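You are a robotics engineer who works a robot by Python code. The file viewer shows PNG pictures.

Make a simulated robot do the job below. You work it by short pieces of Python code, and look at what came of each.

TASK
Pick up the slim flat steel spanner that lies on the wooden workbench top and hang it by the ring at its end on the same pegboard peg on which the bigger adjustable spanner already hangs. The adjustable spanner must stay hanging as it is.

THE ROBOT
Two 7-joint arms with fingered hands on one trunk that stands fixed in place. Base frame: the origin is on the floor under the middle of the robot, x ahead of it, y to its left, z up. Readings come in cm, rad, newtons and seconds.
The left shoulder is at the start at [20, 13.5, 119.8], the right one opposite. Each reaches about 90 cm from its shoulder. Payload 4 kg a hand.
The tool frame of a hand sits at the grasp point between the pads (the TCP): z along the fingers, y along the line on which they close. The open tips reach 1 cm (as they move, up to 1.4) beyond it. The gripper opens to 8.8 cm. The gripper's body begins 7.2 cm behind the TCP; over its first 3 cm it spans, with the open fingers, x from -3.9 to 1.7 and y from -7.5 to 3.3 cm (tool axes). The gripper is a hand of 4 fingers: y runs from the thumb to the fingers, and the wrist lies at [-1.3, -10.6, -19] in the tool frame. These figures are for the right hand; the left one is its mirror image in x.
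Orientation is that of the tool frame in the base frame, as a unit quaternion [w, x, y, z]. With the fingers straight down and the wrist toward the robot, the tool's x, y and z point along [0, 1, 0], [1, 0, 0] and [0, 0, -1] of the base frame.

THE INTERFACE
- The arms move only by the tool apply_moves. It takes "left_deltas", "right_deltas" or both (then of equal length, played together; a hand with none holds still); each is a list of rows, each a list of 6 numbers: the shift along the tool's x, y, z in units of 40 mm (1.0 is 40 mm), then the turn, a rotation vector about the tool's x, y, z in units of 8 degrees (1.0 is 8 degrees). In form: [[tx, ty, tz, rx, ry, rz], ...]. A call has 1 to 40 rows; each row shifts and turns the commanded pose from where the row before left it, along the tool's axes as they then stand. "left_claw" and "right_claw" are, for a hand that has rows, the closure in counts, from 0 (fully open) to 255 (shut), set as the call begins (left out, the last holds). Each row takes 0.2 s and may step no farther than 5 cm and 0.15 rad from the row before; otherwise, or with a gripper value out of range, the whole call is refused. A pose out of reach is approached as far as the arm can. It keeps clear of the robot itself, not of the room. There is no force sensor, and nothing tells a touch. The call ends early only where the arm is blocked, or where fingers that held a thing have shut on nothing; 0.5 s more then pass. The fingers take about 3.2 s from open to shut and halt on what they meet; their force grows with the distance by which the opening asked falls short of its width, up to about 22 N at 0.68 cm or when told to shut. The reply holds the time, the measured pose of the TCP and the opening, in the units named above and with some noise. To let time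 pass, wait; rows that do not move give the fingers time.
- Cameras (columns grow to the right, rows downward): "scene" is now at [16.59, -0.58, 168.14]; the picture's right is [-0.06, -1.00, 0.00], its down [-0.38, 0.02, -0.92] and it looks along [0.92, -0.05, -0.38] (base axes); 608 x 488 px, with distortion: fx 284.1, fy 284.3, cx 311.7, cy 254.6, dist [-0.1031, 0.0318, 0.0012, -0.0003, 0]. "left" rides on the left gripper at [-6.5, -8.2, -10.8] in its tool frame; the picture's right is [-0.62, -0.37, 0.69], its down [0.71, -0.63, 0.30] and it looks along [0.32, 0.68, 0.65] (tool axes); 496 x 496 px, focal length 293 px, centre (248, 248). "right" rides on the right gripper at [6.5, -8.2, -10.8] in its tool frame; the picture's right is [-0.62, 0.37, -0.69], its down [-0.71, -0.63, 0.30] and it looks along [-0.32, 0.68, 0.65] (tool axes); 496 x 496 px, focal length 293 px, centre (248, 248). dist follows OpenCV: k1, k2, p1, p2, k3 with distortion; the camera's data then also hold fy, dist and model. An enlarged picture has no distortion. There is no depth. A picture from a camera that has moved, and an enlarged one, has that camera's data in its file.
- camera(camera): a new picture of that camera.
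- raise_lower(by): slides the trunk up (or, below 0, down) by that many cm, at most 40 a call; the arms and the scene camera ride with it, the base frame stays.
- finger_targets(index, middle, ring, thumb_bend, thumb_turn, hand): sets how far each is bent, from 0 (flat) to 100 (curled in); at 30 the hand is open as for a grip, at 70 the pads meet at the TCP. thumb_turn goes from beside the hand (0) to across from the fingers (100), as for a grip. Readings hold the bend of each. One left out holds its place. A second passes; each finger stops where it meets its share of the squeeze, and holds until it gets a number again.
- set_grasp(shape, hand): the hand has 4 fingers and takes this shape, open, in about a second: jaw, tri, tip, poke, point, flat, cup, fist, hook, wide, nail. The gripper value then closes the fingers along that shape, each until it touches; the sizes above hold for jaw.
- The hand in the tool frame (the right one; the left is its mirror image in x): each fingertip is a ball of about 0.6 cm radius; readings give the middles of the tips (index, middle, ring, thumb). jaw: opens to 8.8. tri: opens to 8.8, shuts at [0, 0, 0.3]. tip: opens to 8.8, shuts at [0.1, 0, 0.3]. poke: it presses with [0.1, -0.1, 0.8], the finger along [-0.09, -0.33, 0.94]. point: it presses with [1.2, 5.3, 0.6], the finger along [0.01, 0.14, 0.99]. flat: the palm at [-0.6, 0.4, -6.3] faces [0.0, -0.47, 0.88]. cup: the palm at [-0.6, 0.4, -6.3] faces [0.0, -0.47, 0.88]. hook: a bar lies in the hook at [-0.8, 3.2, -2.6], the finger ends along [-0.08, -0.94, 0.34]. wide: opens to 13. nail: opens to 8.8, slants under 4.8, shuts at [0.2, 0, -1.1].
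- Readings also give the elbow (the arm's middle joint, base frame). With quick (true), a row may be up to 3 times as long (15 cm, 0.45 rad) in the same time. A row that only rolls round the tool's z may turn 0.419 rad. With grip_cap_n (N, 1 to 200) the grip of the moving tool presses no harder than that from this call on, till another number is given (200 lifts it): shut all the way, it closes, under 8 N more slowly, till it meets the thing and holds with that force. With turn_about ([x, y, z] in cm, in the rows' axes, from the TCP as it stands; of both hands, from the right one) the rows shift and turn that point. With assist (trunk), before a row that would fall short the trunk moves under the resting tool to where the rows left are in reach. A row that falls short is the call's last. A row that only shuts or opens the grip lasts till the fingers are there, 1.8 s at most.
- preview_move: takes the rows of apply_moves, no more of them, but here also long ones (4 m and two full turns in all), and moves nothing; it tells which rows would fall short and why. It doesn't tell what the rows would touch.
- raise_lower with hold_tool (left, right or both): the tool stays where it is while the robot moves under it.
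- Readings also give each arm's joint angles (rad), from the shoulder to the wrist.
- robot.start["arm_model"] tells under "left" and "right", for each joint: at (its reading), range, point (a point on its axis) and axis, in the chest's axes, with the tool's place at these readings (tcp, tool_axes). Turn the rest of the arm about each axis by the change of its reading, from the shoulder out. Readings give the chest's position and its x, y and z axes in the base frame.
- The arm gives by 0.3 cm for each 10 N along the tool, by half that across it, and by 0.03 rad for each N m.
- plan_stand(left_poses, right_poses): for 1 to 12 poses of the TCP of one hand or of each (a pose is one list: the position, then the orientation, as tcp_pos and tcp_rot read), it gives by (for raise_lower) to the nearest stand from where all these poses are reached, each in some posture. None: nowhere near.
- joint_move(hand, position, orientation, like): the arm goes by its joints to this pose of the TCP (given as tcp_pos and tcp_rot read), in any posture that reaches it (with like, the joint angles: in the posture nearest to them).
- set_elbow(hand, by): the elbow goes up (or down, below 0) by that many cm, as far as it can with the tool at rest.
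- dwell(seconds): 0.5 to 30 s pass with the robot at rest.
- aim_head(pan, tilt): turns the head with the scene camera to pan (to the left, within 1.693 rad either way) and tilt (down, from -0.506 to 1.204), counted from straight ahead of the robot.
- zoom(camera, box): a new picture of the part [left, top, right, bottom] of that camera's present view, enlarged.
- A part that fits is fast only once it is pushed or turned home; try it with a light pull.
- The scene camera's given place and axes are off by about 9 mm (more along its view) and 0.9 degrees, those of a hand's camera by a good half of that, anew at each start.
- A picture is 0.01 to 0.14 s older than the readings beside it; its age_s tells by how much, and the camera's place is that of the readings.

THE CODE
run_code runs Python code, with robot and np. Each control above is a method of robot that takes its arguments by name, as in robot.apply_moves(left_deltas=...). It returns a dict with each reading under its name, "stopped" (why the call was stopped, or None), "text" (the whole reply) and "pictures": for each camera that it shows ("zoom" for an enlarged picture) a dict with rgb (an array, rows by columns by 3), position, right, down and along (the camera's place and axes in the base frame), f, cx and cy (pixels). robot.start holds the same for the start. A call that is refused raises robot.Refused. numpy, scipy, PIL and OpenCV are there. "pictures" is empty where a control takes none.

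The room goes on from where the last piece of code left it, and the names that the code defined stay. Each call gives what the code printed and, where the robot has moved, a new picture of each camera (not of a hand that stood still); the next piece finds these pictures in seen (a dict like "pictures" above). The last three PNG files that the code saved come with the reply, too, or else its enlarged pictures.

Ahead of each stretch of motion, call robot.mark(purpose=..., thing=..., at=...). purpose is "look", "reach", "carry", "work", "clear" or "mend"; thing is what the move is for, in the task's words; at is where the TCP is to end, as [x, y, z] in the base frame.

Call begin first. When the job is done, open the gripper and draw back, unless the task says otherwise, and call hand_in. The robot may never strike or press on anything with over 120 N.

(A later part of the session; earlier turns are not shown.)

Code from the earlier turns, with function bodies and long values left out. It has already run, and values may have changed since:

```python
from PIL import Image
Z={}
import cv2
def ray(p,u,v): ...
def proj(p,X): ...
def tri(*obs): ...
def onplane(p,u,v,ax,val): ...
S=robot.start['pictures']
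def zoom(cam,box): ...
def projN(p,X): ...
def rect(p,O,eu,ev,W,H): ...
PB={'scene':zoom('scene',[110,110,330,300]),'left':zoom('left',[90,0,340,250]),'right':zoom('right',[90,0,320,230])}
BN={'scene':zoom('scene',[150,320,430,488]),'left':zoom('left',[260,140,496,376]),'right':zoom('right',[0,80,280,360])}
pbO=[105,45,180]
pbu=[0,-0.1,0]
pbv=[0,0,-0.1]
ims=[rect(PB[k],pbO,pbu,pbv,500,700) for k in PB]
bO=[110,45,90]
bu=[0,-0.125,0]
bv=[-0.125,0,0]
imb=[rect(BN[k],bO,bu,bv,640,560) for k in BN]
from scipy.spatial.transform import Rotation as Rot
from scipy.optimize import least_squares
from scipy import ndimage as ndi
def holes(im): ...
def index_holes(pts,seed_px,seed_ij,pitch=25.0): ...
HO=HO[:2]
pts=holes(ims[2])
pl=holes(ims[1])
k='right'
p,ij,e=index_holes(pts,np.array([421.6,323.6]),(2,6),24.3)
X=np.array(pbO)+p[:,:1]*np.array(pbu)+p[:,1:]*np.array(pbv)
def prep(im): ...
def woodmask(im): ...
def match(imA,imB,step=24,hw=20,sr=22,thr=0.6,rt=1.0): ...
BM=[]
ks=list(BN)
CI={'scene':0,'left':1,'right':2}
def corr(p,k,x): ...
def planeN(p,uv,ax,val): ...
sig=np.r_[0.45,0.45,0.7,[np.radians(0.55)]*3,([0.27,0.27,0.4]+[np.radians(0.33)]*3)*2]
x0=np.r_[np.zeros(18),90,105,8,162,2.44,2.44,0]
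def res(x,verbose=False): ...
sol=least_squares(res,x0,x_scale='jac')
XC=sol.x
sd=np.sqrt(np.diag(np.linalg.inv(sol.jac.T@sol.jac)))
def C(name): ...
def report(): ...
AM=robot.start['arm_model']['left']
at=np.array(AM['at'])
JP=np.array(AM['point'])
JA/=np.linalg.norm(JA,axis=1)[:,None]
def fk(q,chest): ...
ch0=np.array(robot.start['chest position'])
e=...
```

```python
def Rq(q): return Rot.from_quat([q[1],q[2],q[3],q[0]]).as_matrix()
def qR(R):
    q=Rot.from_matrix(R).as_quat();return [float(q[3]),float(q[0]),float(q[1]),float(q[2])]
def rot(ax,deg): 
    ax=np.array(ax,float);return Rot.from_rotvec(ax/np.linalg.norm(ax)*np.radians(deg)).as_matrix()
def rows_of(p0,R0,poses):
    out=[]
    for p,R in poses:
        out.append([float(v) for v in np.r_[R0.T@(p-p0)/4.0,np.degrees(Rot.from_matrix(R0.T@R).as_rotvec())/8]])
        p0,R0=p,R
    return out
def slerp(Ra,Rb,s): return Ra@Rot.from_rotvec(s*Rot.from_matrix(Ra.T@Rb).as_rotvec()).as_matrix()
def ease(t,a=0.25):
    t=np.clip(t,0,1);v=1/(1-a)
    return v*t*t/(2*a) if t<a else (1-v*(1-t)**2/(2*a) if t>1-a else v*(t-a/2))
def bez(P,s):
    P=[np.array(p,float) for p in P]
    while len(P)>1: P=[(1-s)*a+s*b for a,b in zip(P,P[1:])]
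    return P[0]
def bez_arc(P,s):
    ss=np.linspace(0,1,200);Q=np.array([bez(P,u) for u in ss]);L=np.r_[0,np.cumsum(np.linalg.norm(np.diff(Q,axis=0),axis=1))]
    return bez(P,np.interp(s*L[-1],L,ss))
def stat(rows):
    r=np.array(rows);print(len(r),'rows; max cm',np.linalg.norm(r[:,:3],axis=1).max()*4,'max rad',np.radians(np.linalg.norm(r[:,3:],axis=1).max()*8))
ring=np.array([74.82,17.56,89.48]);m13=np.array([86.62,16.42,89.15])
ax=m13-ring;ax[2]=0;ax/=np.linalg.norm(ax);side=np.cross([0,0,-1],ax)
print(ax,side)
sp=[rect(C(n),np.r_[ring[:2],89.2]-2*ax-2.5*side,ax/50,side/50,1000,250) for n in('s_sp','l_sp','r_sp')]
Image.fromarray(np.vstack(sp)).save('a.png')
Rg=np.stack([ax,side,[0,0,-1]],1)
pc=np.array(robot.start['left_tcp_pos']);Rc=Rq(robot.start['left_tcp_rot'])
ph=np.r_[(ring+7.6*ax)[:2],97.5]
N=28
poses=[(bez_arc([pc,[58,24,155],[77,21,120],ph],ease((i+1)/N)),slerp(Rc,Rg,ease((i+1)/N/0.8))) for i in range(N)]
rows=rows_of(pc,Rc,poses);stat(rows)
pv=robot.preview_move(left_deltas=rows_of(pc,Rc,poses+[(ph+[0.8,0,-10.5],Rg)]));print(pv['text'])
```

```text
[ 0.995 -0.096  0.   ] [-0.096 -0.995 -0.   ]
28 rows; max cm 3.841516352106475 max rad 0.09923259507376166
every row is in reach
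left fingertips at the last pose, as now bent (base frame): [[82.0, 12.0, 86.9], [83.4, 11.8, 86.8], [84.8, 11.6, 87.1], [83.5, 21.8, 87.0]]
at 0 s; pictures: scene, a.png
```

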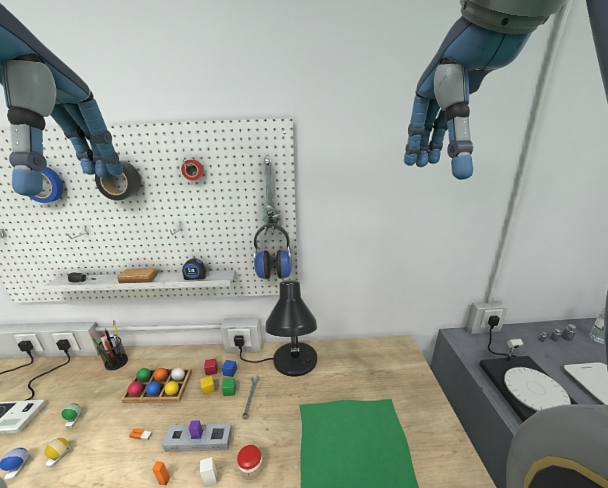

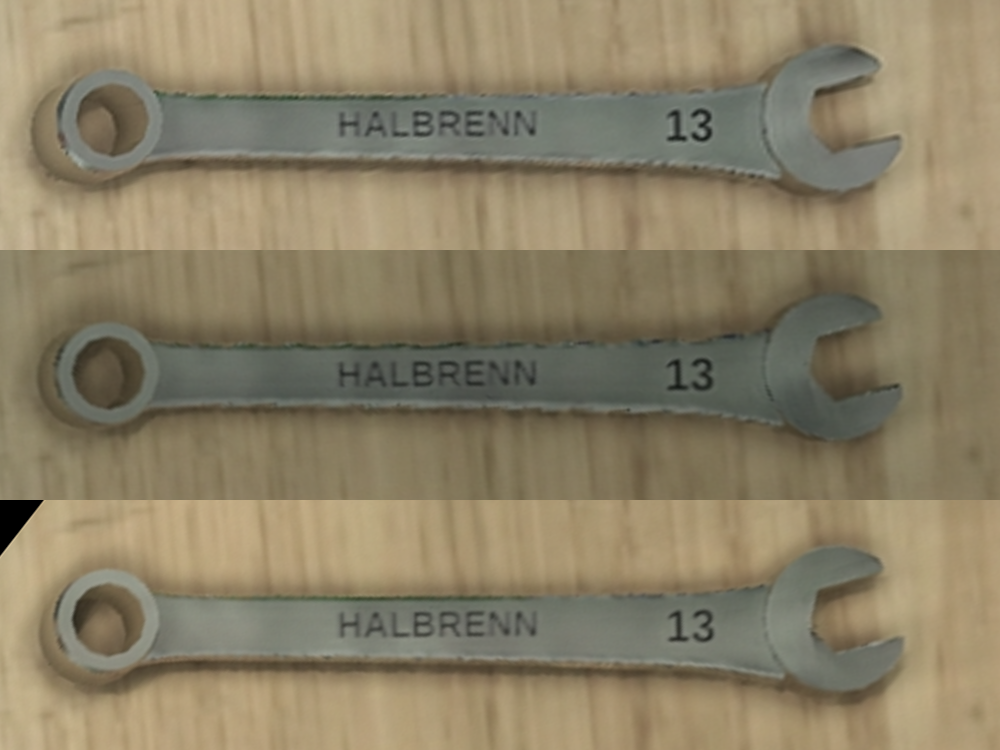

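```python
robot.mark(purpose='reach',thing='slim flat steel spanner',at=[82.7,16.8,89.3])
r=robot.set_grasp(shape='nail',hand='left');print(r['left_fingertips'],r['left_bend'],r['left_finger_gap'])
r=robot.apply_moves(left_deltas=rows,left_claw=170);print(r['text'])
pc,Rc=poses[-1]
print(pc,qR(Rc))
R1=r
```

```text
[[0.02, 4.96, 0.31], [0.68, -0.36, -3.47], [2.08, -0.55, -4.19], [-0.01, -4.97, 0.14]] [31.0, 90.0, 92.0, 33.0, 97.0] 8.81
time: 7.4
left_tcp_pos: [82.12, 16.87, 97.58]
left_tcp_rot: [0.001, 0.999, -0.048, 0.0]
left_finger_gap: 2.93
left_shape: nail
left_bend: [66.0, 93.0, 95.0, 50.0, 100.0]
left_fingertips: [[-0.09, 2.09, -1.06], [0.82, -0.22, -3.94], [2.12, -0.59, -4.55], [-0.07, -2.08, -1.06]]
left_joint angles: [0.108, 1.269, -0.297, 0.775, 0.897, 1.459, -2.169]
left_elbow: [55.24, 18.13, 127.12]
right_tcp_pos: [43.93, -13.98, 165.38]
right_tcp_rot: [-0.001, 0.707, 0.707, -0.001]
right_finger_gap: 8.78
right_shape: jaw
right_bend: [30.0, 30.0, 30.0, 30.0, 97.0]
right_fingertips: [[0.59, 4.88, 0.18], [-0.94, 5.06, 0.35], [-2.25, 4.95, -0.02], [-0.03, -5.01, 0.04]]
right_joint angles: [-0.009, -0.152, -0.08, 0.752, 0.035, 1.897, -0.052]
right_elbow: [18.25, -13.93, 155.98]
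left joints allow a turn about the tool's z of: [0.175, -3.84]
trunk travel left (down, up): [-65.3, 11.7]
chest position: [20.19, -0.04, 119.82]
chest axes: [[1.0, 0.0, -0.0015], [0.0, 1.0, -0.0001], [0.0015, 0.0001, 1.0]]
head pan, tilt: [-0.054, 0.393]
[82.385 16.829 97.5  ] [0.0, 0.998840741447507, -0.048137025506302944, 0.0]
at 7 s; pictures: scene, left
```

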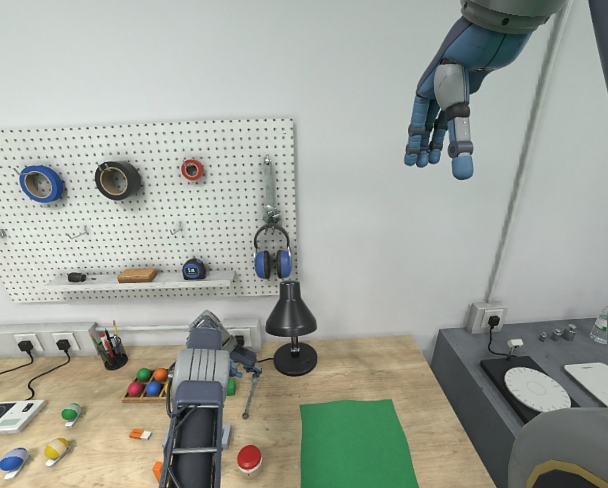

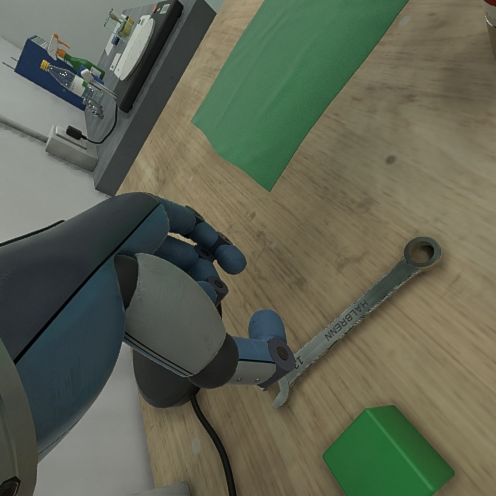

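```python
c=robot.camera(camera='left');print(c['text'])
L1=c['pictures']['left'];print({a:b for a,b in L1.items() if a!='rgb'});print(seen['left']['position'])
Z['l1_sp']=zoom('left',[265,225,455,415])
Z['l1_ring']=zoom('left',[382,212,464,294])
bO2=[100,30,88.6];bu2=[0,-0.07,0];bv2=[-0.07,0,0]
Ls=dict(L1);Ls['rgb']=cv2.GaussianBlur(L1['rgb'],(0,0),0.7)
ia=rect(corr(Ls,'left',XC),bO2,bu2,bv2,600,600)
f=lambda q:np.array(bO2)+q[:,:1]*np.array(bu2)+q[:,1:]*np.array(bv2)
BM=BM[:3];show=[ia]
for k,p in (('left',BN['left']),('scene',BN['scene']),('left',Z['l_sp']),('scene',Z['s_sp'])):
    ib=rect(corr(p,k,XC),bO2,bu2,bv2,600,600);show.append(ib)
    m=match(ia,ib,step=24,hw=20,sr=20,thr=0.5,rt=1.2);print(k,len(m),(m[:,2:]-m[:,:2]).mean(0))
    BM.append(('left',L1,projN(corr(L1,'left',XC),f(m[:,:2])),k,p,projN(corr(p,k,XC),f(m[:,2:]))))
Image.fromarray(np.hstack(show[:3])).save('a.png')
sol=least_squares(res,XC,x_scale='jac');XC=sol.x;res(XC,True)
sd=np.sqrt(np.diag(np.linalg.inv(sol.jac.T@sol.jac)))
print(XC[:18].reshape(3,6)*[1,1,1,57.3,57.3,57.3]);print(XC[18:],sd[18:]);print(sd[:18].reshape(3,6)*[1,1,1,57.3,57.3,57.3])
report()
Image.fromarray(Z['l1_sp']['rgb']).save('b.png')
Z['l1_f']=zoom('left',[190,230,320,360]);Image.fromarray(Z['l1_f']['rgb']).save('c.png')
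```

```text
taken
{'position': array([ 76.46,  25.59, 108.39]), 'right': array([-0.583,  0.425, -0.693]), 'down': array([ 0.771,  0.558, -0.307]), 'along': array([ 0.256, -0.713, -0.653]), 'f': 292.6, 'cx': 248.0, 'cy': 248.0, 'age_s': 0.039}
[ 76.46  25.59 108.39]
left 106 [8.467 3.667]
scene 104 [8.526 3.662]
left 31 [5.864 1.544]
scene 56 [7.113 2.701]
holes scene 0.0005733168770061385
holes left 0.0007247138916205714
holes right 0.0011318164073358975
bench scene left 0.0001978012422899332
bench scene right 0.00022534159224649102
bench left right 0.00042910950830921194
bench left left 0.00021654959642810232
bench left scene 0.00022520483939522906
bench left left 0.00022534035869506536
bench left scene 0.00020896162800669818
[[-0.028  0.083 -0.175 -1.281 -0.333  0.557]
 [ 0.003  0.326 -0.516 -0.159  0.005  0.287]
 [ 0.053  0.16   0.073 -0.106 -0.382  0.171]]
[ 87.864 107.439   8.171 161.473   2.539   2.537   0.003] [0.209 0.121 0.151 0.213 0.004 0.004 0.004]
[[0.147 0.207 0.093 0.057 0.168 0.075]
 [0.16  0.087 0.151 0.128 0.064 0.121]
 [0.172 0.143 0.161 0.142 0.089 0.13 ]]
ring (array([75.171, 17.752, 88.75 ]), array([0.027, 0.021, 0.039]))
jaw (array([89.924, 16.453, 87.916]), array([0.139, 0.034, 0.171]))
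13 (array([87.098, 16.597, 88.432]), array([0.016, 0.026, 0.042]))
peg tip (array([ 98.945,   8.142, 161.733]), array([0.012, 0.012]))
peg bend (array([100.251,   8.18 , 159.835]), array([0.011, 0.011]))
peg root (array([106.738,   8.132, 161.608]), array([0.017, 0.017]))
lamp top (array([ 79.648,   2.004, 132.821]), array([0.381, 0.302, 0.407]))
lamp shade (array([ 74.921,   1.837, 124.037]), array([0.213, 0.475, 0.405]))
green cube top (array([84.977, 24.566, 92.092]), array([0.075, 0.151, 0.174]))
shelf corner (array([ 96.985,  21.921, 124.476]), array([0.124, 0.308, 0.19 ]))
worm (array([104.491,   8.046, 144.225]), array([0.199, 0.152, 0.089]))
at 7 s; pictures: a.png, b.png, c.png
```

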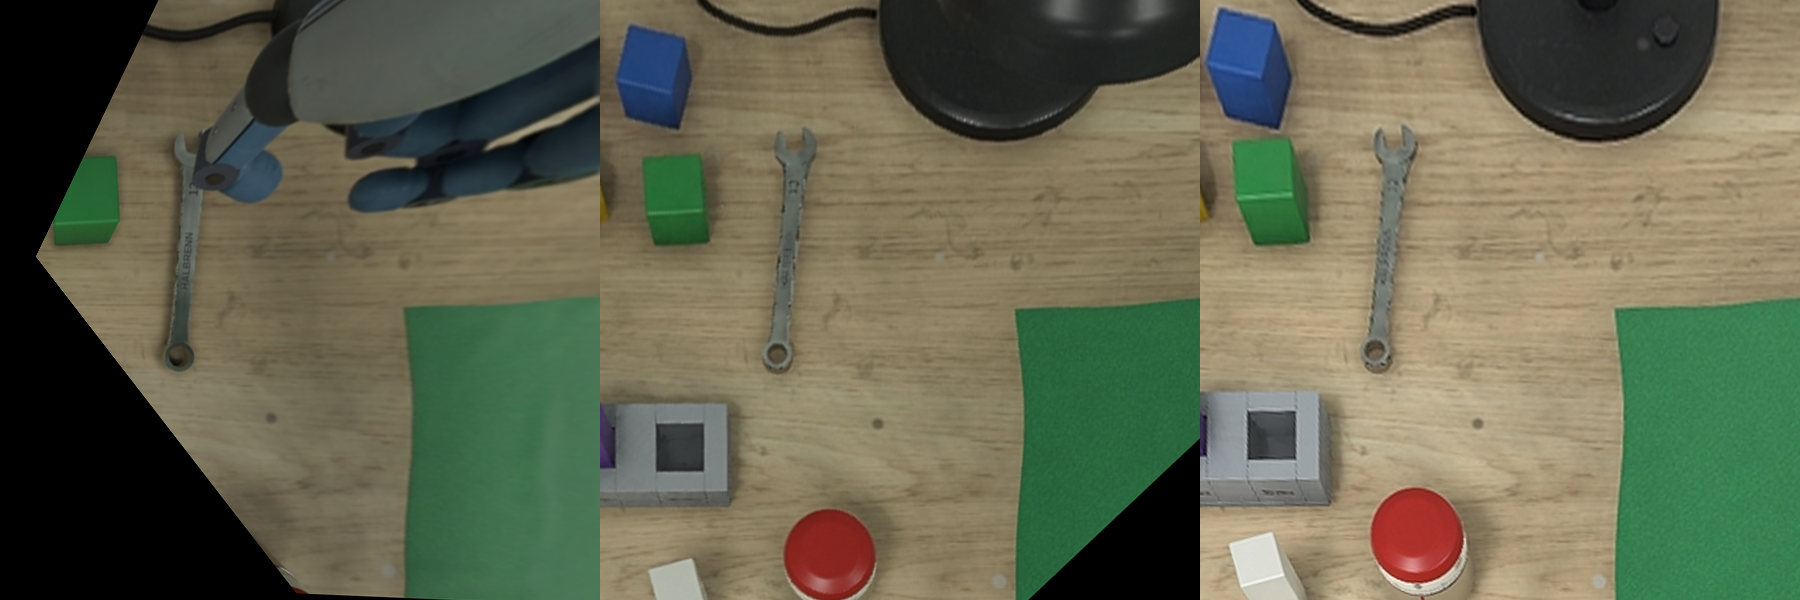

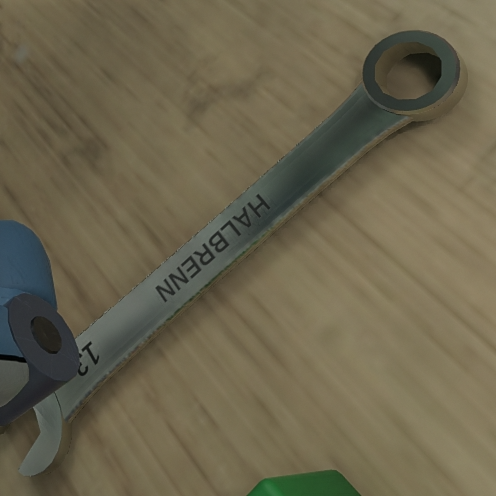

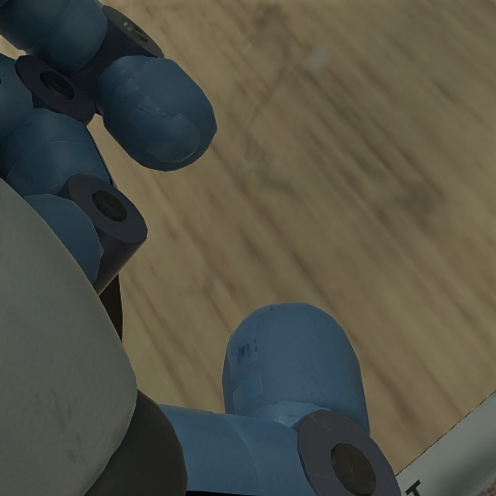

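```python
def pose(r): return np.array(r['left_tcp_pos']),Rq(r['left_tcp_rot'])
def draw_ball(im,p,X,rad,col,s=1):
    u=(projN(p,X)*s-0.5);d=(X-p['position'])
    e1=np.cross(d,[0.3,0.2,1]);e1/=np.linalg.norm(e1);e2=np.cross(d,e1);e2/=np.linalg.norm(e2)
    t=np.linspace(0,2*np.pi,60);P=X+rad*(np.cos(t)[:,None]*e1+np.sin(t)[:,None]*e2)
    cv2.polylines(im,[np.round((projN(p,P)*s-0.5)*16).astype(np.int32)],True,col,1,cv2.LINE_AA,4)
pm,Rm=pose(R1)
im=cv2.convertScaleAbs(cv2.resize(Z['l1_f']['rgb'],None,fx=2,fy=2,interpolation=cv2.INTER_CUBIC),alpha=1.8)
for t in R1['left_fingertips']:
    X=pm+Rm@np.array(t)
    draw_ball(im,Z['l1_f'],X,0.62,(255,0,0),2);draw_ball(im,C('l1_f'),X,0.62,(0,255,0),2)
Image.fromarray(im).save('a.png')
print(tri((C('s_sp'),276,341),(C('l_sp'),335,339.5),(C('r_sp'),77,306),(C('l1_sp'),411,71)))
ring=np.array([75.171,17.752,88.75]);m13=np.array([87.098,16.597,88.43])
ax=m13-ring;ax[2]=0;ax/=np.linalg.norm(ax);side=np.cross([0,0,-1],ax)
sp=[rect(C(n),np.r_[ring[:2],88.47]-2*ax-2.5*side,ax/50,side/50,1000,250) for n in('s_sp','l_sp','l1_sp')]
for s_ in sp: cv2.line(s_,(0,125),(1000,125),(255,0,0),1);cv2.line(s_,(500,0),(500,250),(255,0,0),1)
Image.fromarray(np.vstack(sp)).save('b.png')
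Z['s1_f']=zoom('scene',[225,345,285,393]);im=Z['s1_f']['rgb'].copy()
for t in R1['left_fingertips']:
    draw_ball(im,C('s1_f'),pm+Rm@np.array(t),0.62,(0,255,0))
Z['r1_f']=zoom('right',[20,115,90,185]);im2=Z['r1_f']['rgb'].copy()
for t in R1['left_fingertips']:
    draw_ball(im2,C('r1_f'),pm+Rm@np.array(t),0.62,(0,255,0))
Image.fromarray(np.hstack([im,im2[:486]])).save('c.png')
```

```text
(array([75.187, 17.772, 88.699]), array([0.023, 0.039, 0.038, 0.045]))
at 7 s; pictures: a.png, b.png, c.png
```

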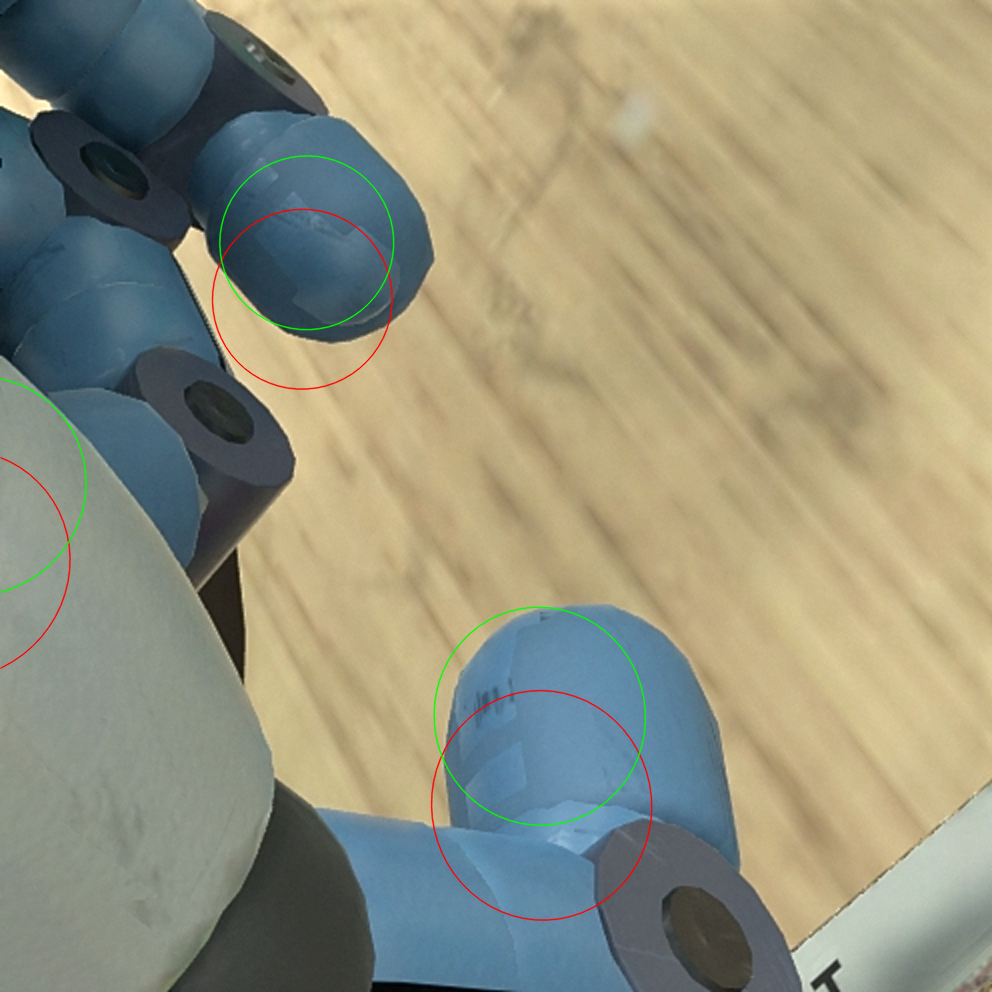

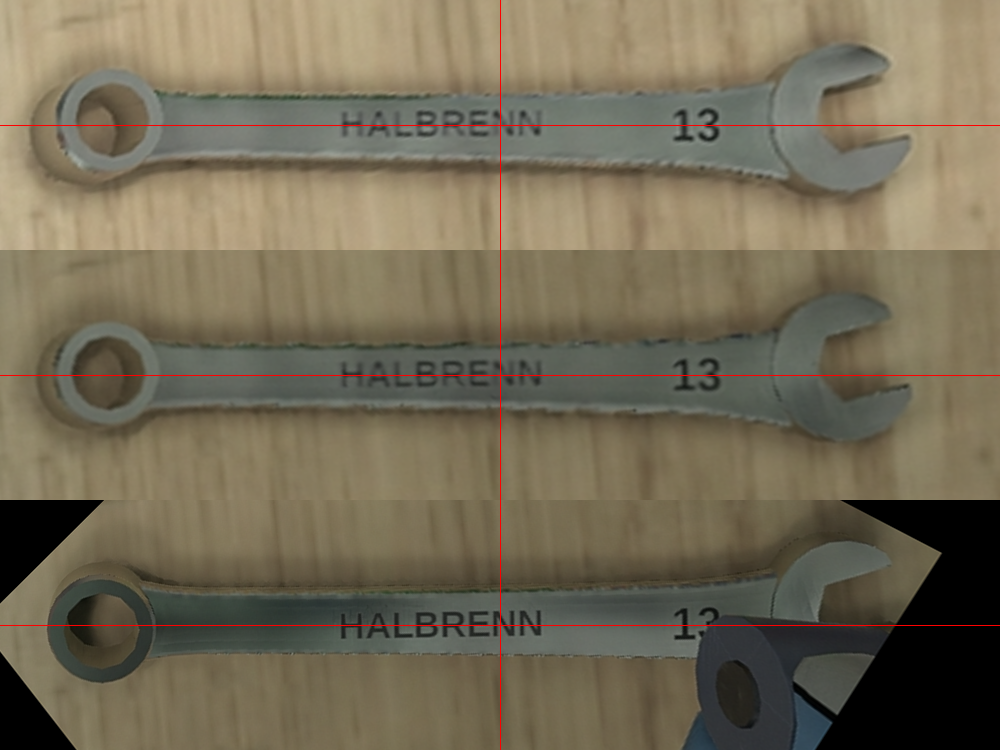

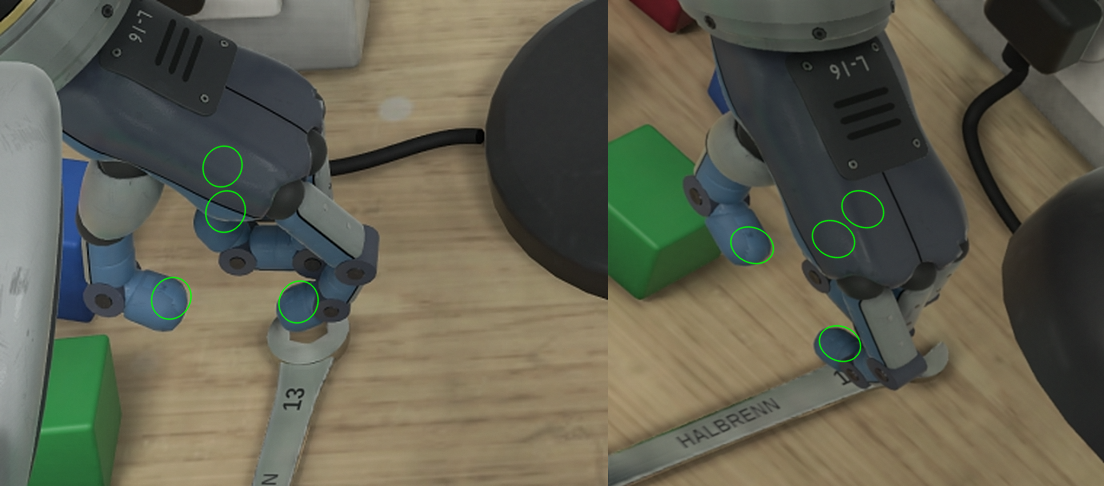

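```python
K,e=tri((C('s1_f'),104,299),(C('r1_f'),85,192),(C('l1_f'),354,468));print('knuckle tool',Rm.T@(K-pm),e)
K2,e=tri((C('s1_f'),332,311),(C('r1_f'),260,376));print('index knuckle tool',Rm.T@(K2-pm),e)
Z['l1_c']=zoom('left',[315,346,465,496])
pg=ring+7.9*ax;pg[2]=87.86
Rg=np.stack([ax,side,[0,0,-1]],1)
for n,uv in (('s_sp',(209,207)),('s_sp',(131,213)),('r_sp',(150,138)),('r_sp',(222,100)),('l_sp',(158,305))):
    X=onplane(C(n),*uv,2,87.86);print(n,X,Rg.T@(X-pg))
for uv in ((157,92),(237,55)):
    X=onplane(C('r_sp'),*uv,2,91.9);print(X,Rg.T@(X-pg))
print(pg)
Image.fromarray(Z['l1_c']['rgb']).save('a.png')
im=rect(C('s1_f'),pm+Rm@np.array([0,-7,-9]),Rm[:,1]/60,Rm[:,2]/60,840,660)
for y in range(-7,8): cv2.line(im,((y+7)*60,0),((y+7)*60,660),(255,0,0) if y%5==0 else (90,90,90),1)
for z in range(-9,2): cv2.line(im,(0,(z+9)*60),(840,(z+9)*60),(255,0,0) if z%5==0 else (90,90,90),1)
Image.fromarray(im).save('b.png')
```

```text
knuckle tool [-0.746 -4.079 -1.68 ] [0.065 0.059 0.021]
index knuckle tool [0.505 3.033 0.002] [0.089 0.089]
s_sp [83.468 22.636 87.86 ] [-0.113 -5.661  0.   ]
s_sp [83.36  26.581 87.86 ] [-0.601 -9.577  0.   ]
r_sp [83.595 22.662 87.86 ] [ 0.011 -5.699  0.   ]
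r_sp [87.456 22.801 87.86 ] [ 3.841 -6.21   0.   ]
l_sp [83.549 22.637 87.86 ] [-0.032 -5.67   0.   ]
[83.212 22.768 91.9  ] [-0.38  -5.768 -4.04 ]
[87.236 22.781 91.9  ] [ 3.624 -6.169 -4.04 ]
[83.034 16.991 87.86 ]
at 7 s; pictures: a.png, b.png
```

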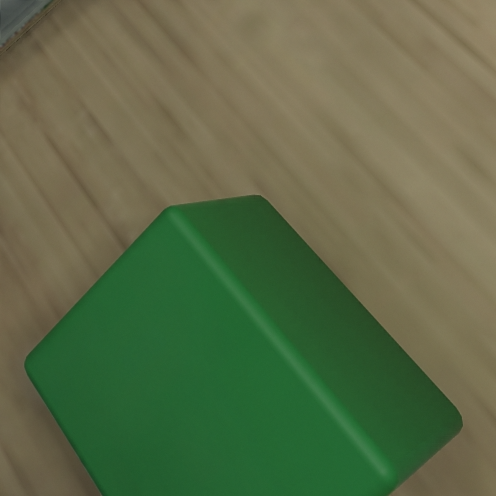

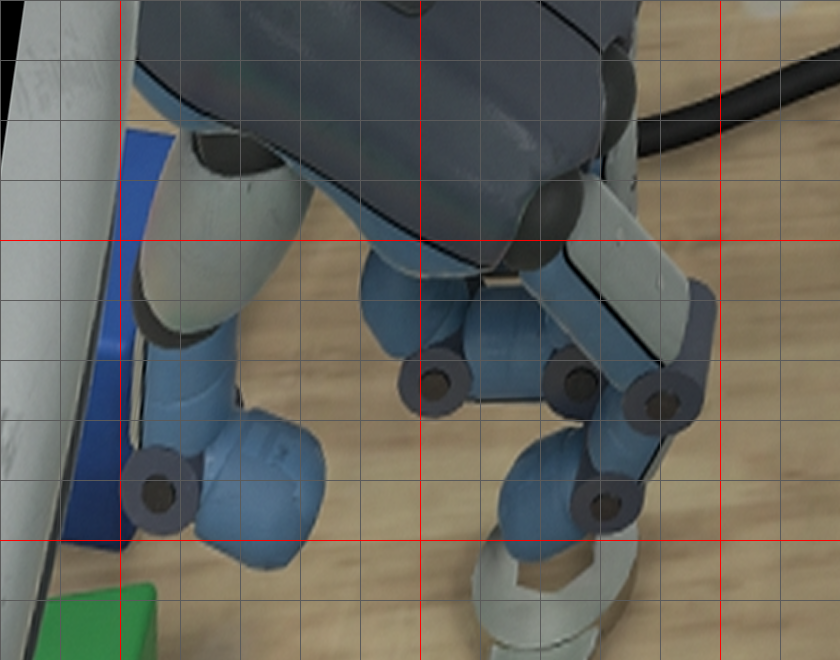

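```python
pc,Rc=pm.copy(),Rm.copy()
pg=ring+7.9*ax;pg[2]=87.6
robot.mark(purpose='reach',thing='slim flat steel spanner',at=[float(v) for v in pg])
fr=[0.07,0.22,0.42,0.62,0.78,0.88,0.94,0.975,1.0]
poses=[]
for s in fr:
    h=min(1,s/0.45);p=pc+(pg-pc)*np.array([h,h,s]);poses.append((p,slerp(Rc,Rg,h)))
rows=rows_of(pc,Rc,poses);stat(rows)
def brief(r):
    for k in ('stopped','time','left_tcp_pos','left_tcp_rot','left_finger_gap','left_bend','left_fingertips','left_joint angles','left_elbow','chest position'): print(k,r.get(k))
    p,R=pose(r);print('meas-cmd',p-pc,np.degrees(Rot.from_matrix(R@Rc.T).as_rotvec()))
R2=robot.apply_moves(left_deltas=rows,left_claw=186);pc,Rc=poses[-1];brief(R2)
Z['l2_f']=zoom('left',[180,220,330,370]);Z['s2_f']=zoom('scene',[222,372,278,417]);Z['r2_f']=zoom('right',[5,140,75,210])
```

```text
9 rows; max cm 2.037640873969204 max rad 0.0009178464483507021
stopped None
time 9.8
left_tcp_pos [83.1, 16.85, 88.07]
left_tcp_rot [0.001, 0.999, -0.05, 0.001]
left_finger_gap 2.39
left_bend [71.0, 93.0, 95.0, 50.0, 100.0]
left_fingertips [[-0.18, 1.67, -1.22], [0.82, -0.22, -3.94], [2.12, -0.59, -4.55], [-0.19, -1.9, -1.06]]
left_joint angles [0.154, 1.555, -0.258, 0.449, 0.885, 1.447, -2.114]
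left_elbow [55.32, 19.86, 116.82]
chest position [20.16, -0.05, 119.83]
meas-cmd [ 0.066 -0.141  0.47 ] [-0.12  -0.109 -0.199]
at 10 s; pictures: scene, left, 027_zoom.png, 028_zoom.png, 029_zoom.png
```

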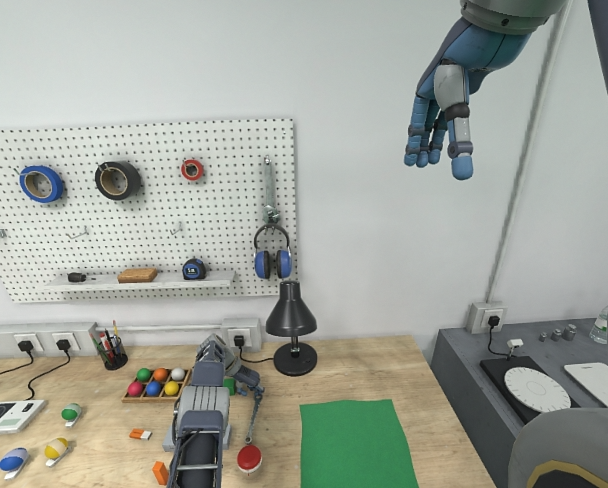

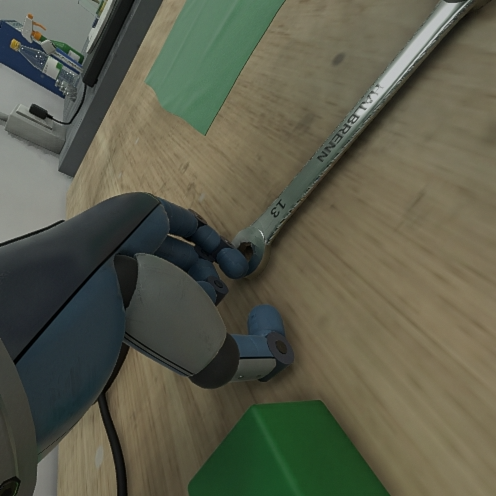

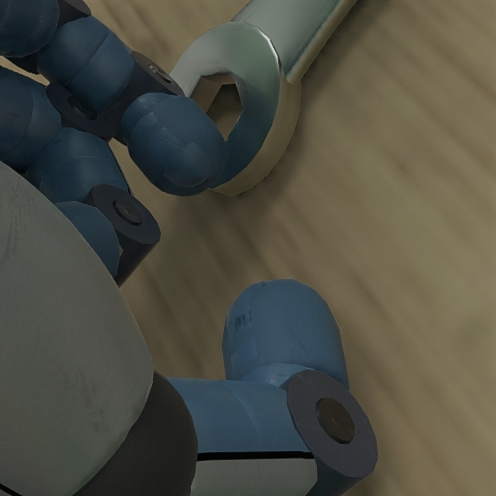

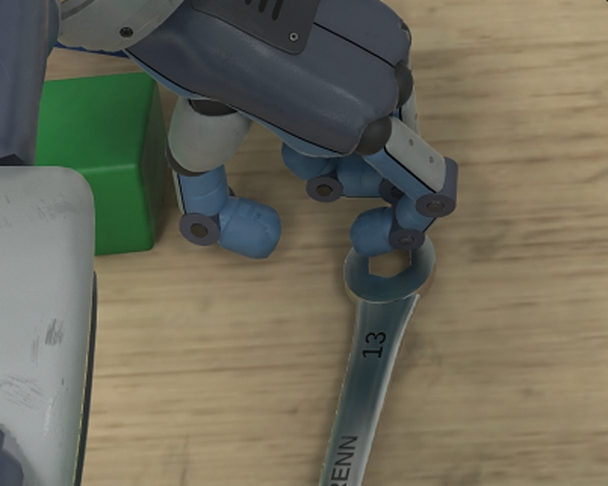

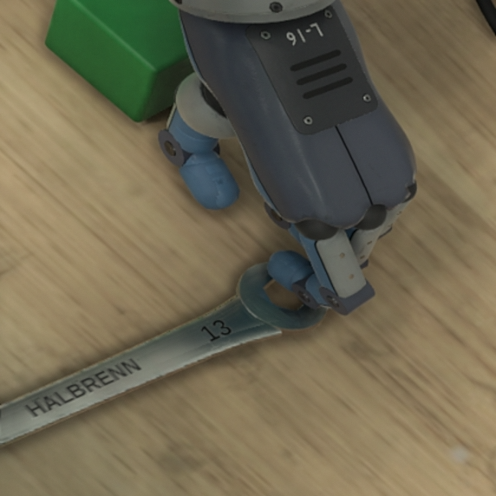

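```python
Z['s2_sp']=zoom('scene',[195,380,305,480]);Z['l2_sp']=zoom('left',[206,0,496,290]);Z['r2_sp']=zoom('right',[0,140,80,220])
print(robot.camera(camera='left').keys())
print('13',tri((C('s2_f'),374,344),(C('r2_f'),216,330),(corr(seen['left'],'left',XC),277,209)))
bO3=[92,30,88.47];bu3=[0,-0.05,0];bv3=[-0.05,0,0]
ims3=[rect(C(n),bO3,bu3,bv3,480,800) for n in ('s2_sp','l2_sp','r2_sp')]+[rect(corr(BN['scene'],'scene',XC),bO3,bu3,bv3,480,800)]
Image.fromarray(np.hstack(ims3)).save('a.png');Image.fromarray(Z['s2_sp']['rgb']).save('b.png');Image.fromarray(zoom('scene',[130,310,350,488])['rgb']).save('c.png')
```

```text
dict_keys(['stopped', 'text', 'taken', 'pictures'])
13 (array([79.088, 14.733, 88.411]), array([0.02 , 0.012, 0.01 ]))
at 10 s; pictures: a.png, b.png, c.png
```

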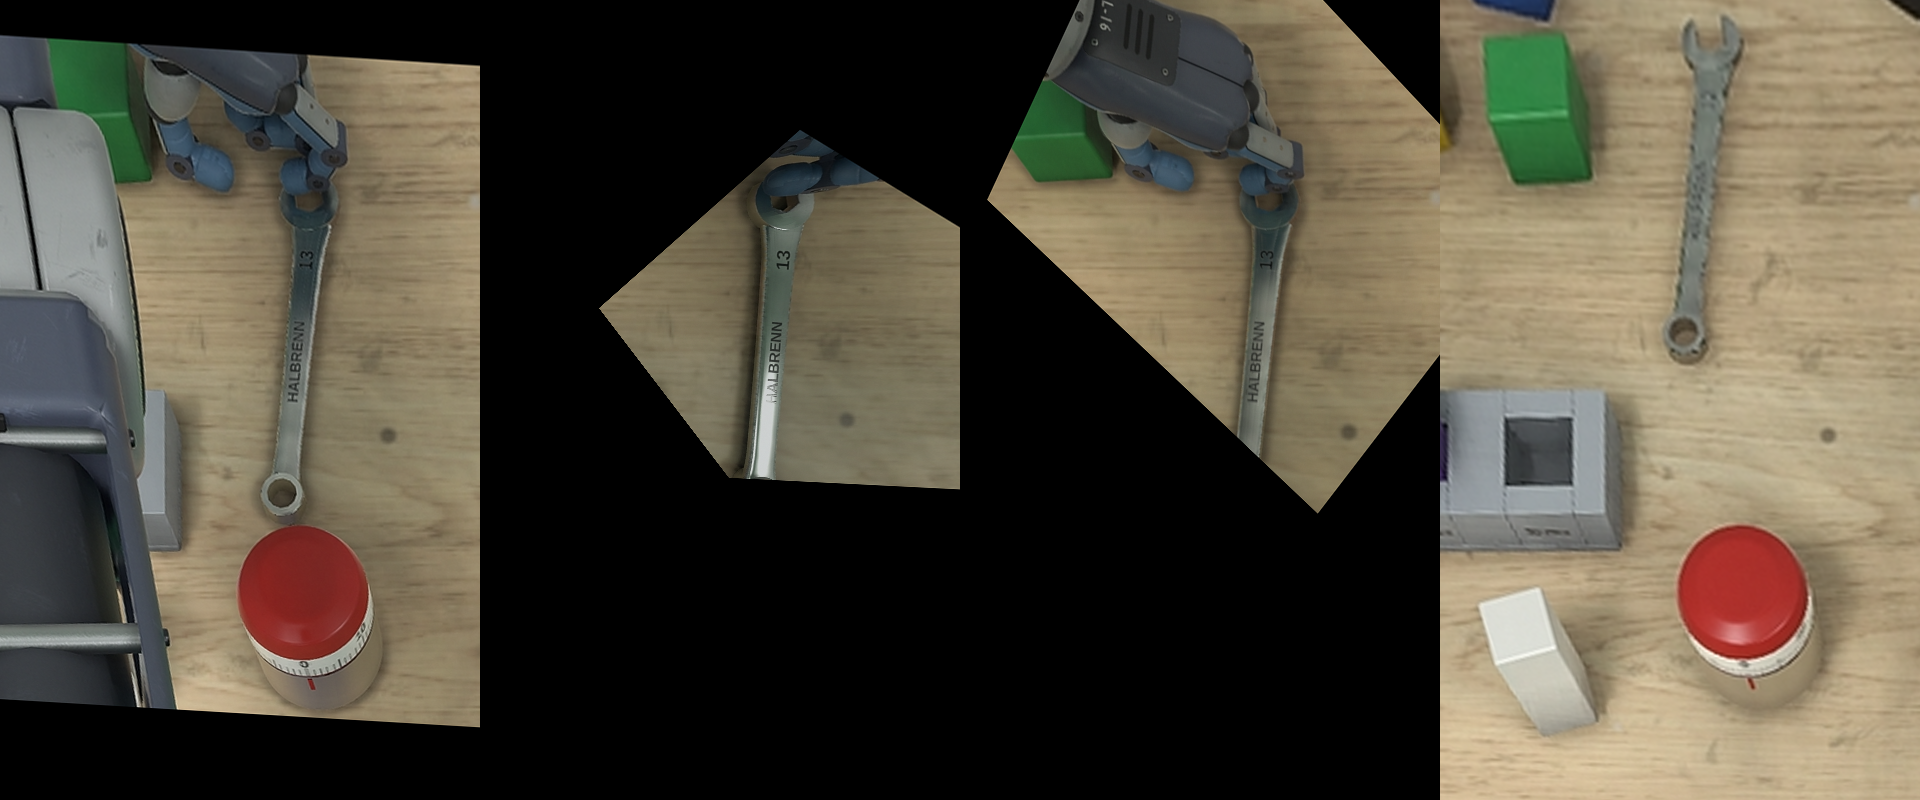

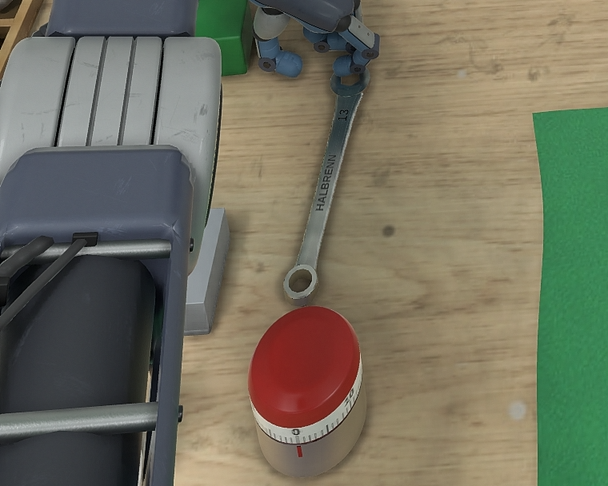

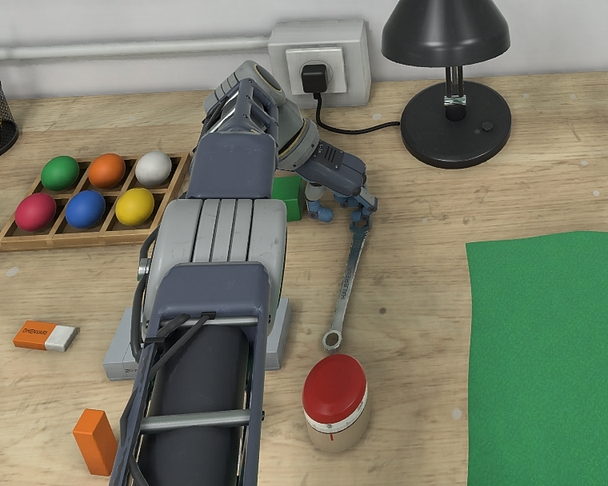

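```python
ring=ring+np.array([79.088-87.098,14.733-16.597,0])
pg=ring+7.9*ax;pg[2]=89.2
robot.mark(purpose='mend',thing='slim flat steel spanner',at=[float(pg[0]),float(pg[1]),87.6])
N=10
poses=[(bez_arc([pc,pc+[0,0,4.5],pg+[0,0,3.0],pg],ease((i+1)/N)),Rg) for i in range(N)]
rows=rows_of(pc,Rc,poses);stat(rows)
R3=robot.apply_moves(left_deltas=rows);pc,Rc=poses[-1];brief(R3)
Z['l3_f']=zoom('left',[180,100,460,380]);Z['s3_f']=zoom('scene',[205,380,295,452]);Z['r3_f']=zoom('right',[0,145,70,215])
pm,Rm=pose(R3)
sp=[rect(C(n),np.r_[pm[:2],88.47]-10*Rm[:,0]-2.5*Rm[:,1],Rm[:,0]/50,Rm[:,1]/50,1000,250) for n in('s3_f','l3_f','r3_f')]
for s_ in sp: cv2.line(s_,(0,125),(1000,125),(255,0,0),1);cv2.line(s_,(500,0),(500,250),(255,0,0),1)
Image.fromarray(np.vstack(sp)).save('a.png');Image.fromarray(Z['s3_f']['rgb']).save('b.png')
```

```text
10 rows; max cm 1.4815548149301054 max rad 6.964614425001446e-18
stopped None
time 12.2
left_tcp_pos [75.02, 15.18, 89.13]
left_tcp_rot [-0.001, 0.999, -0.049, 0.0]
left_finger_gap 2.38
left_bend [70.0, 93.0, 95.0, 50.0, 100.0]
left_fingertips [[-0.11, 1.8, -1.08], [0.82, -0.22, -3.94], [2.12, -0.59, -4.55], [-0.19, -1.9, -1.06]]
left_joint angles [0.047, 1.204, -0.288, 1.246, 0.984, 1.187, -2.47]
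left_elbow [54.73, 16.06, 129.38]
chest position [20.18, -0.04, 119.85]
meas-cmd [-0.004  0.053 -0.07 ] [ 0.114 -0.006 -0.085]
at 12 s; pictures: scene, left, a.png, b.png
```

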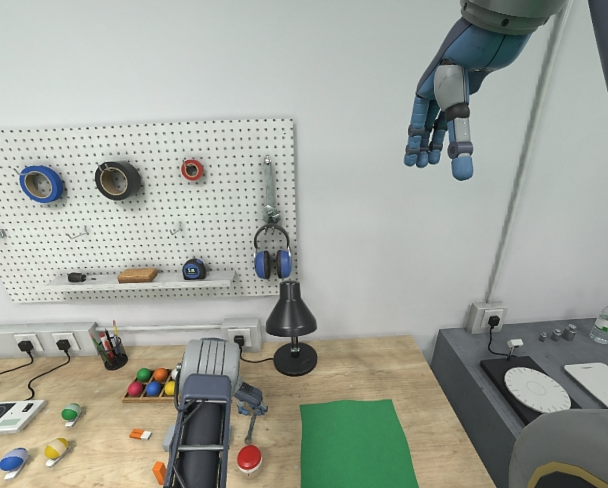

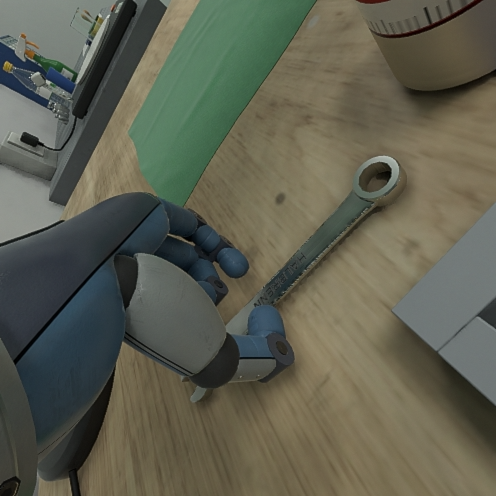

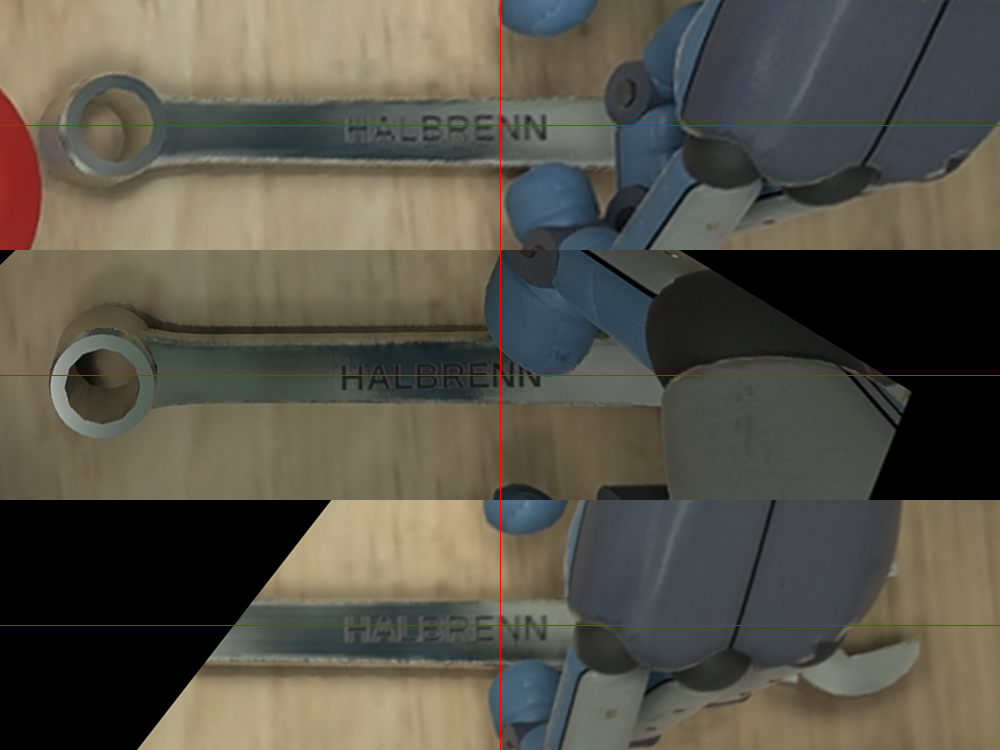

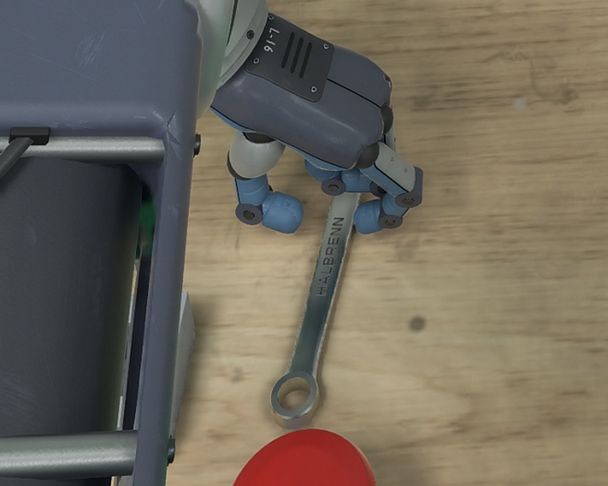

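```python
pg=pc+0.1*Rc[:,1]+0.1*Rc[:,0];pg[2]=87.58
robot.mark(purpose='reach',thing='slim flat steel spanner',at=[float(v) for v in pg])
poses=[(pc+(pg-pc)*np.array([min(1,2.5*s),min(1,2.5*s),s]),Rg) for s in (0.35,0.7,0.9,1.0)]
R4=robot.apply_moves(left_deltas=rows_of(pc,Rc,poses));pc,Rc=poses[-1];brief(R4)
Z['l4_f']=zoom('left',[190,220,330,360]);Z['s4_f']=zoom('scene',[228,392,278,432])
```

```text
stopped None
time 13.3
left_tcp_pos [75.06, 15.03, 87.61]
left_tcp_rot [-0.001, 0.999, -0.049, 0.0]
left_finger_gap 2.39
left_bend [70.0, 93.0, 95.0, 50.0, 100.0]
left_fingertips [[-0.19, 1.8, -0.97], [0.82, -0.22, -3.94], [2.12, -0.59, -4.55], [-0.19, -1.9, -1.06]]
left_joint angles [0.052, 1.239, -0.276, 1.22, 0.986, 1.175, -2.471]
left_elbow [55.12, 16.37, 128.0]
chest position [20.18, -0.04, 119.85]
meas-cmd [-0.054  0.013  0.03 ] [ 0.114 -0.006 -0.085]
at 13 s; pictures: scene, left, 042_zoom.png, 043_zoom.png
```

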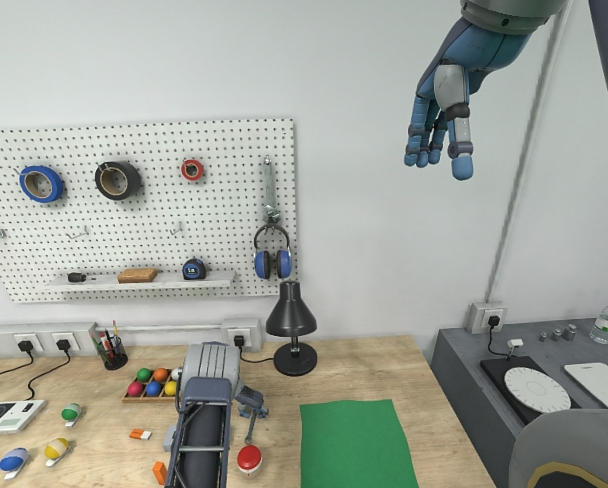

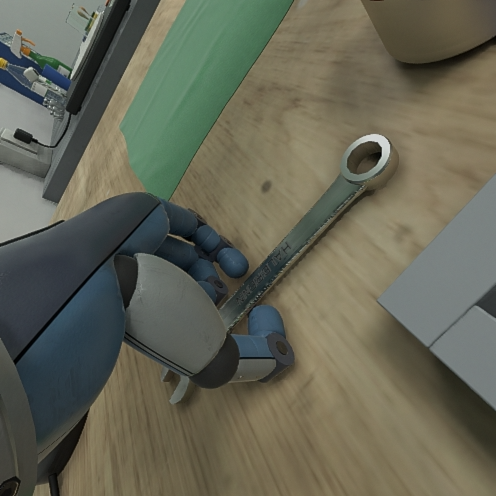

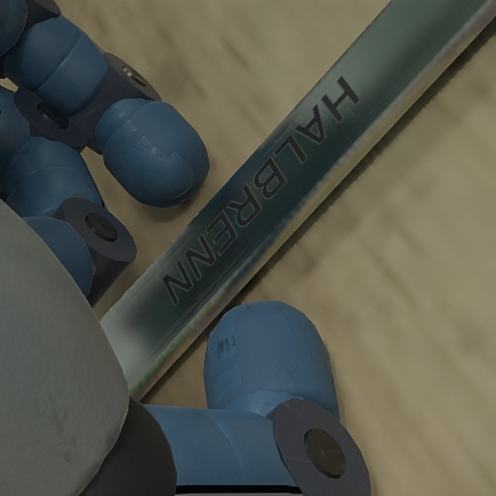

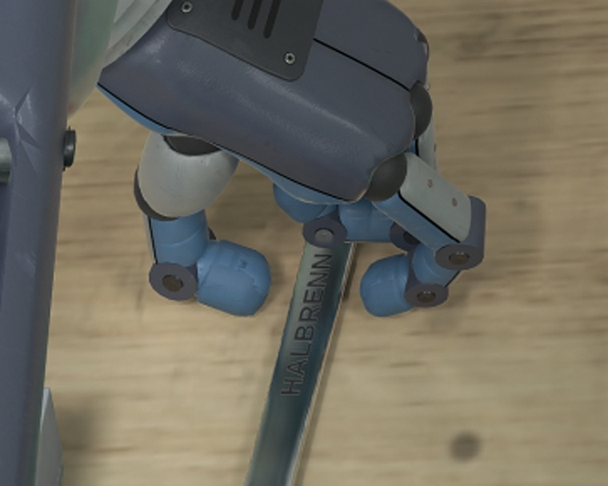

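```python
def warp_to(src,dst):
    u,v=np.meshgrid(np.arange(dst['rgb'].shape[1])+.5,np.arange(dst['rgb'].shape[0])+.5)
    return cv2.remap(src['rgb'],((u-dst['cx'])/dst['f']*src['f']+src['cx']-.5).astype(np.float32),((v-dst['cy'])/dst['f']*src['f']+src['cy']-.5).astype(np.float32),cv2.INTER_CUBIC)
a=warp_to(Z['l3_f'],Z['l4_f']);b=Z['l4_f']['rgb'];c_=warp_to(Z['l2_f'],Z['l4_f'])
def blue(im): return ((im[...,2].astype(int)-im[...,0])>10).astype(np.uint8)*255
Image.fromarray(np.hstack([cv2.convertScaleAbs(a,alpha=1.8),cv2.convertScaleAbs(b,alpha=1.8),np.dstack([blue(a),blue(b),blue(c_)])])).save('a.png')
def add_bench(p,k,O,step=0.05,n=500):
    bu_=[0,-step,0];bv_=[-step,0,0];O=[O[0],O[1],XC[18]]
    f=lambda q:np.array(O)+q[:,:1]*np.array(bu_)+q[:,1:]*np.array(bv_)
    ia=rect(corr(p,k,XC),O,bu_,bv_,n,n);ib=rect(corr(L1,'left',XC),O,bu_,bv_,n,n)
    m=match(ia,ib,step=24,hw=20,sr=12,thr=0.5,rt=1.2);print(len(m),(m[:,2:]-m[:,:2]).mean(0)*step)
    return (k,p,projN(corr(p,k,XC),f(m[:,:2])),'left',L1,projN(corr(L1,'left',XC),f(m[:,2:])))
for r in (R2,R3,R4): add_bench(r['pictures']['left'],'left',[88,27])
pm,Rm=pose(R4)
Z['r4_f']=zoom('right',[0,165,40,205])
ims4=[]
for n in ('l4_f','s4_f','r4_f'):
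    im=cv2.convertScaleAbs(Z[n]['rgb'],alpha=1.5)
    for t in ([-0.19,1.85,-1.06],[-0.19,-1.9,-1.06]):
        X=pm+Rm@np.array(t);draw_ball(im,C(n),X,0.62,(0,255,0));X[2]=87.86;draw_ball(im,C(n),X,0.04,(255,0,0))
    ims4.append(im[:486])
Image.fromarray(np.hstack(ims4)).save('b.png')
```

```text
Traceback (most recent call last):
  File "code18", line 14, in <module>
    for r in (R2,R3,R4): add_bench(r['pictures']['left'],'left',[88,27])
                                   ~~~~~~~~~~~~~^^^^^^^^
KeyError: 'left'
at 13 s; pictures: a.png
```

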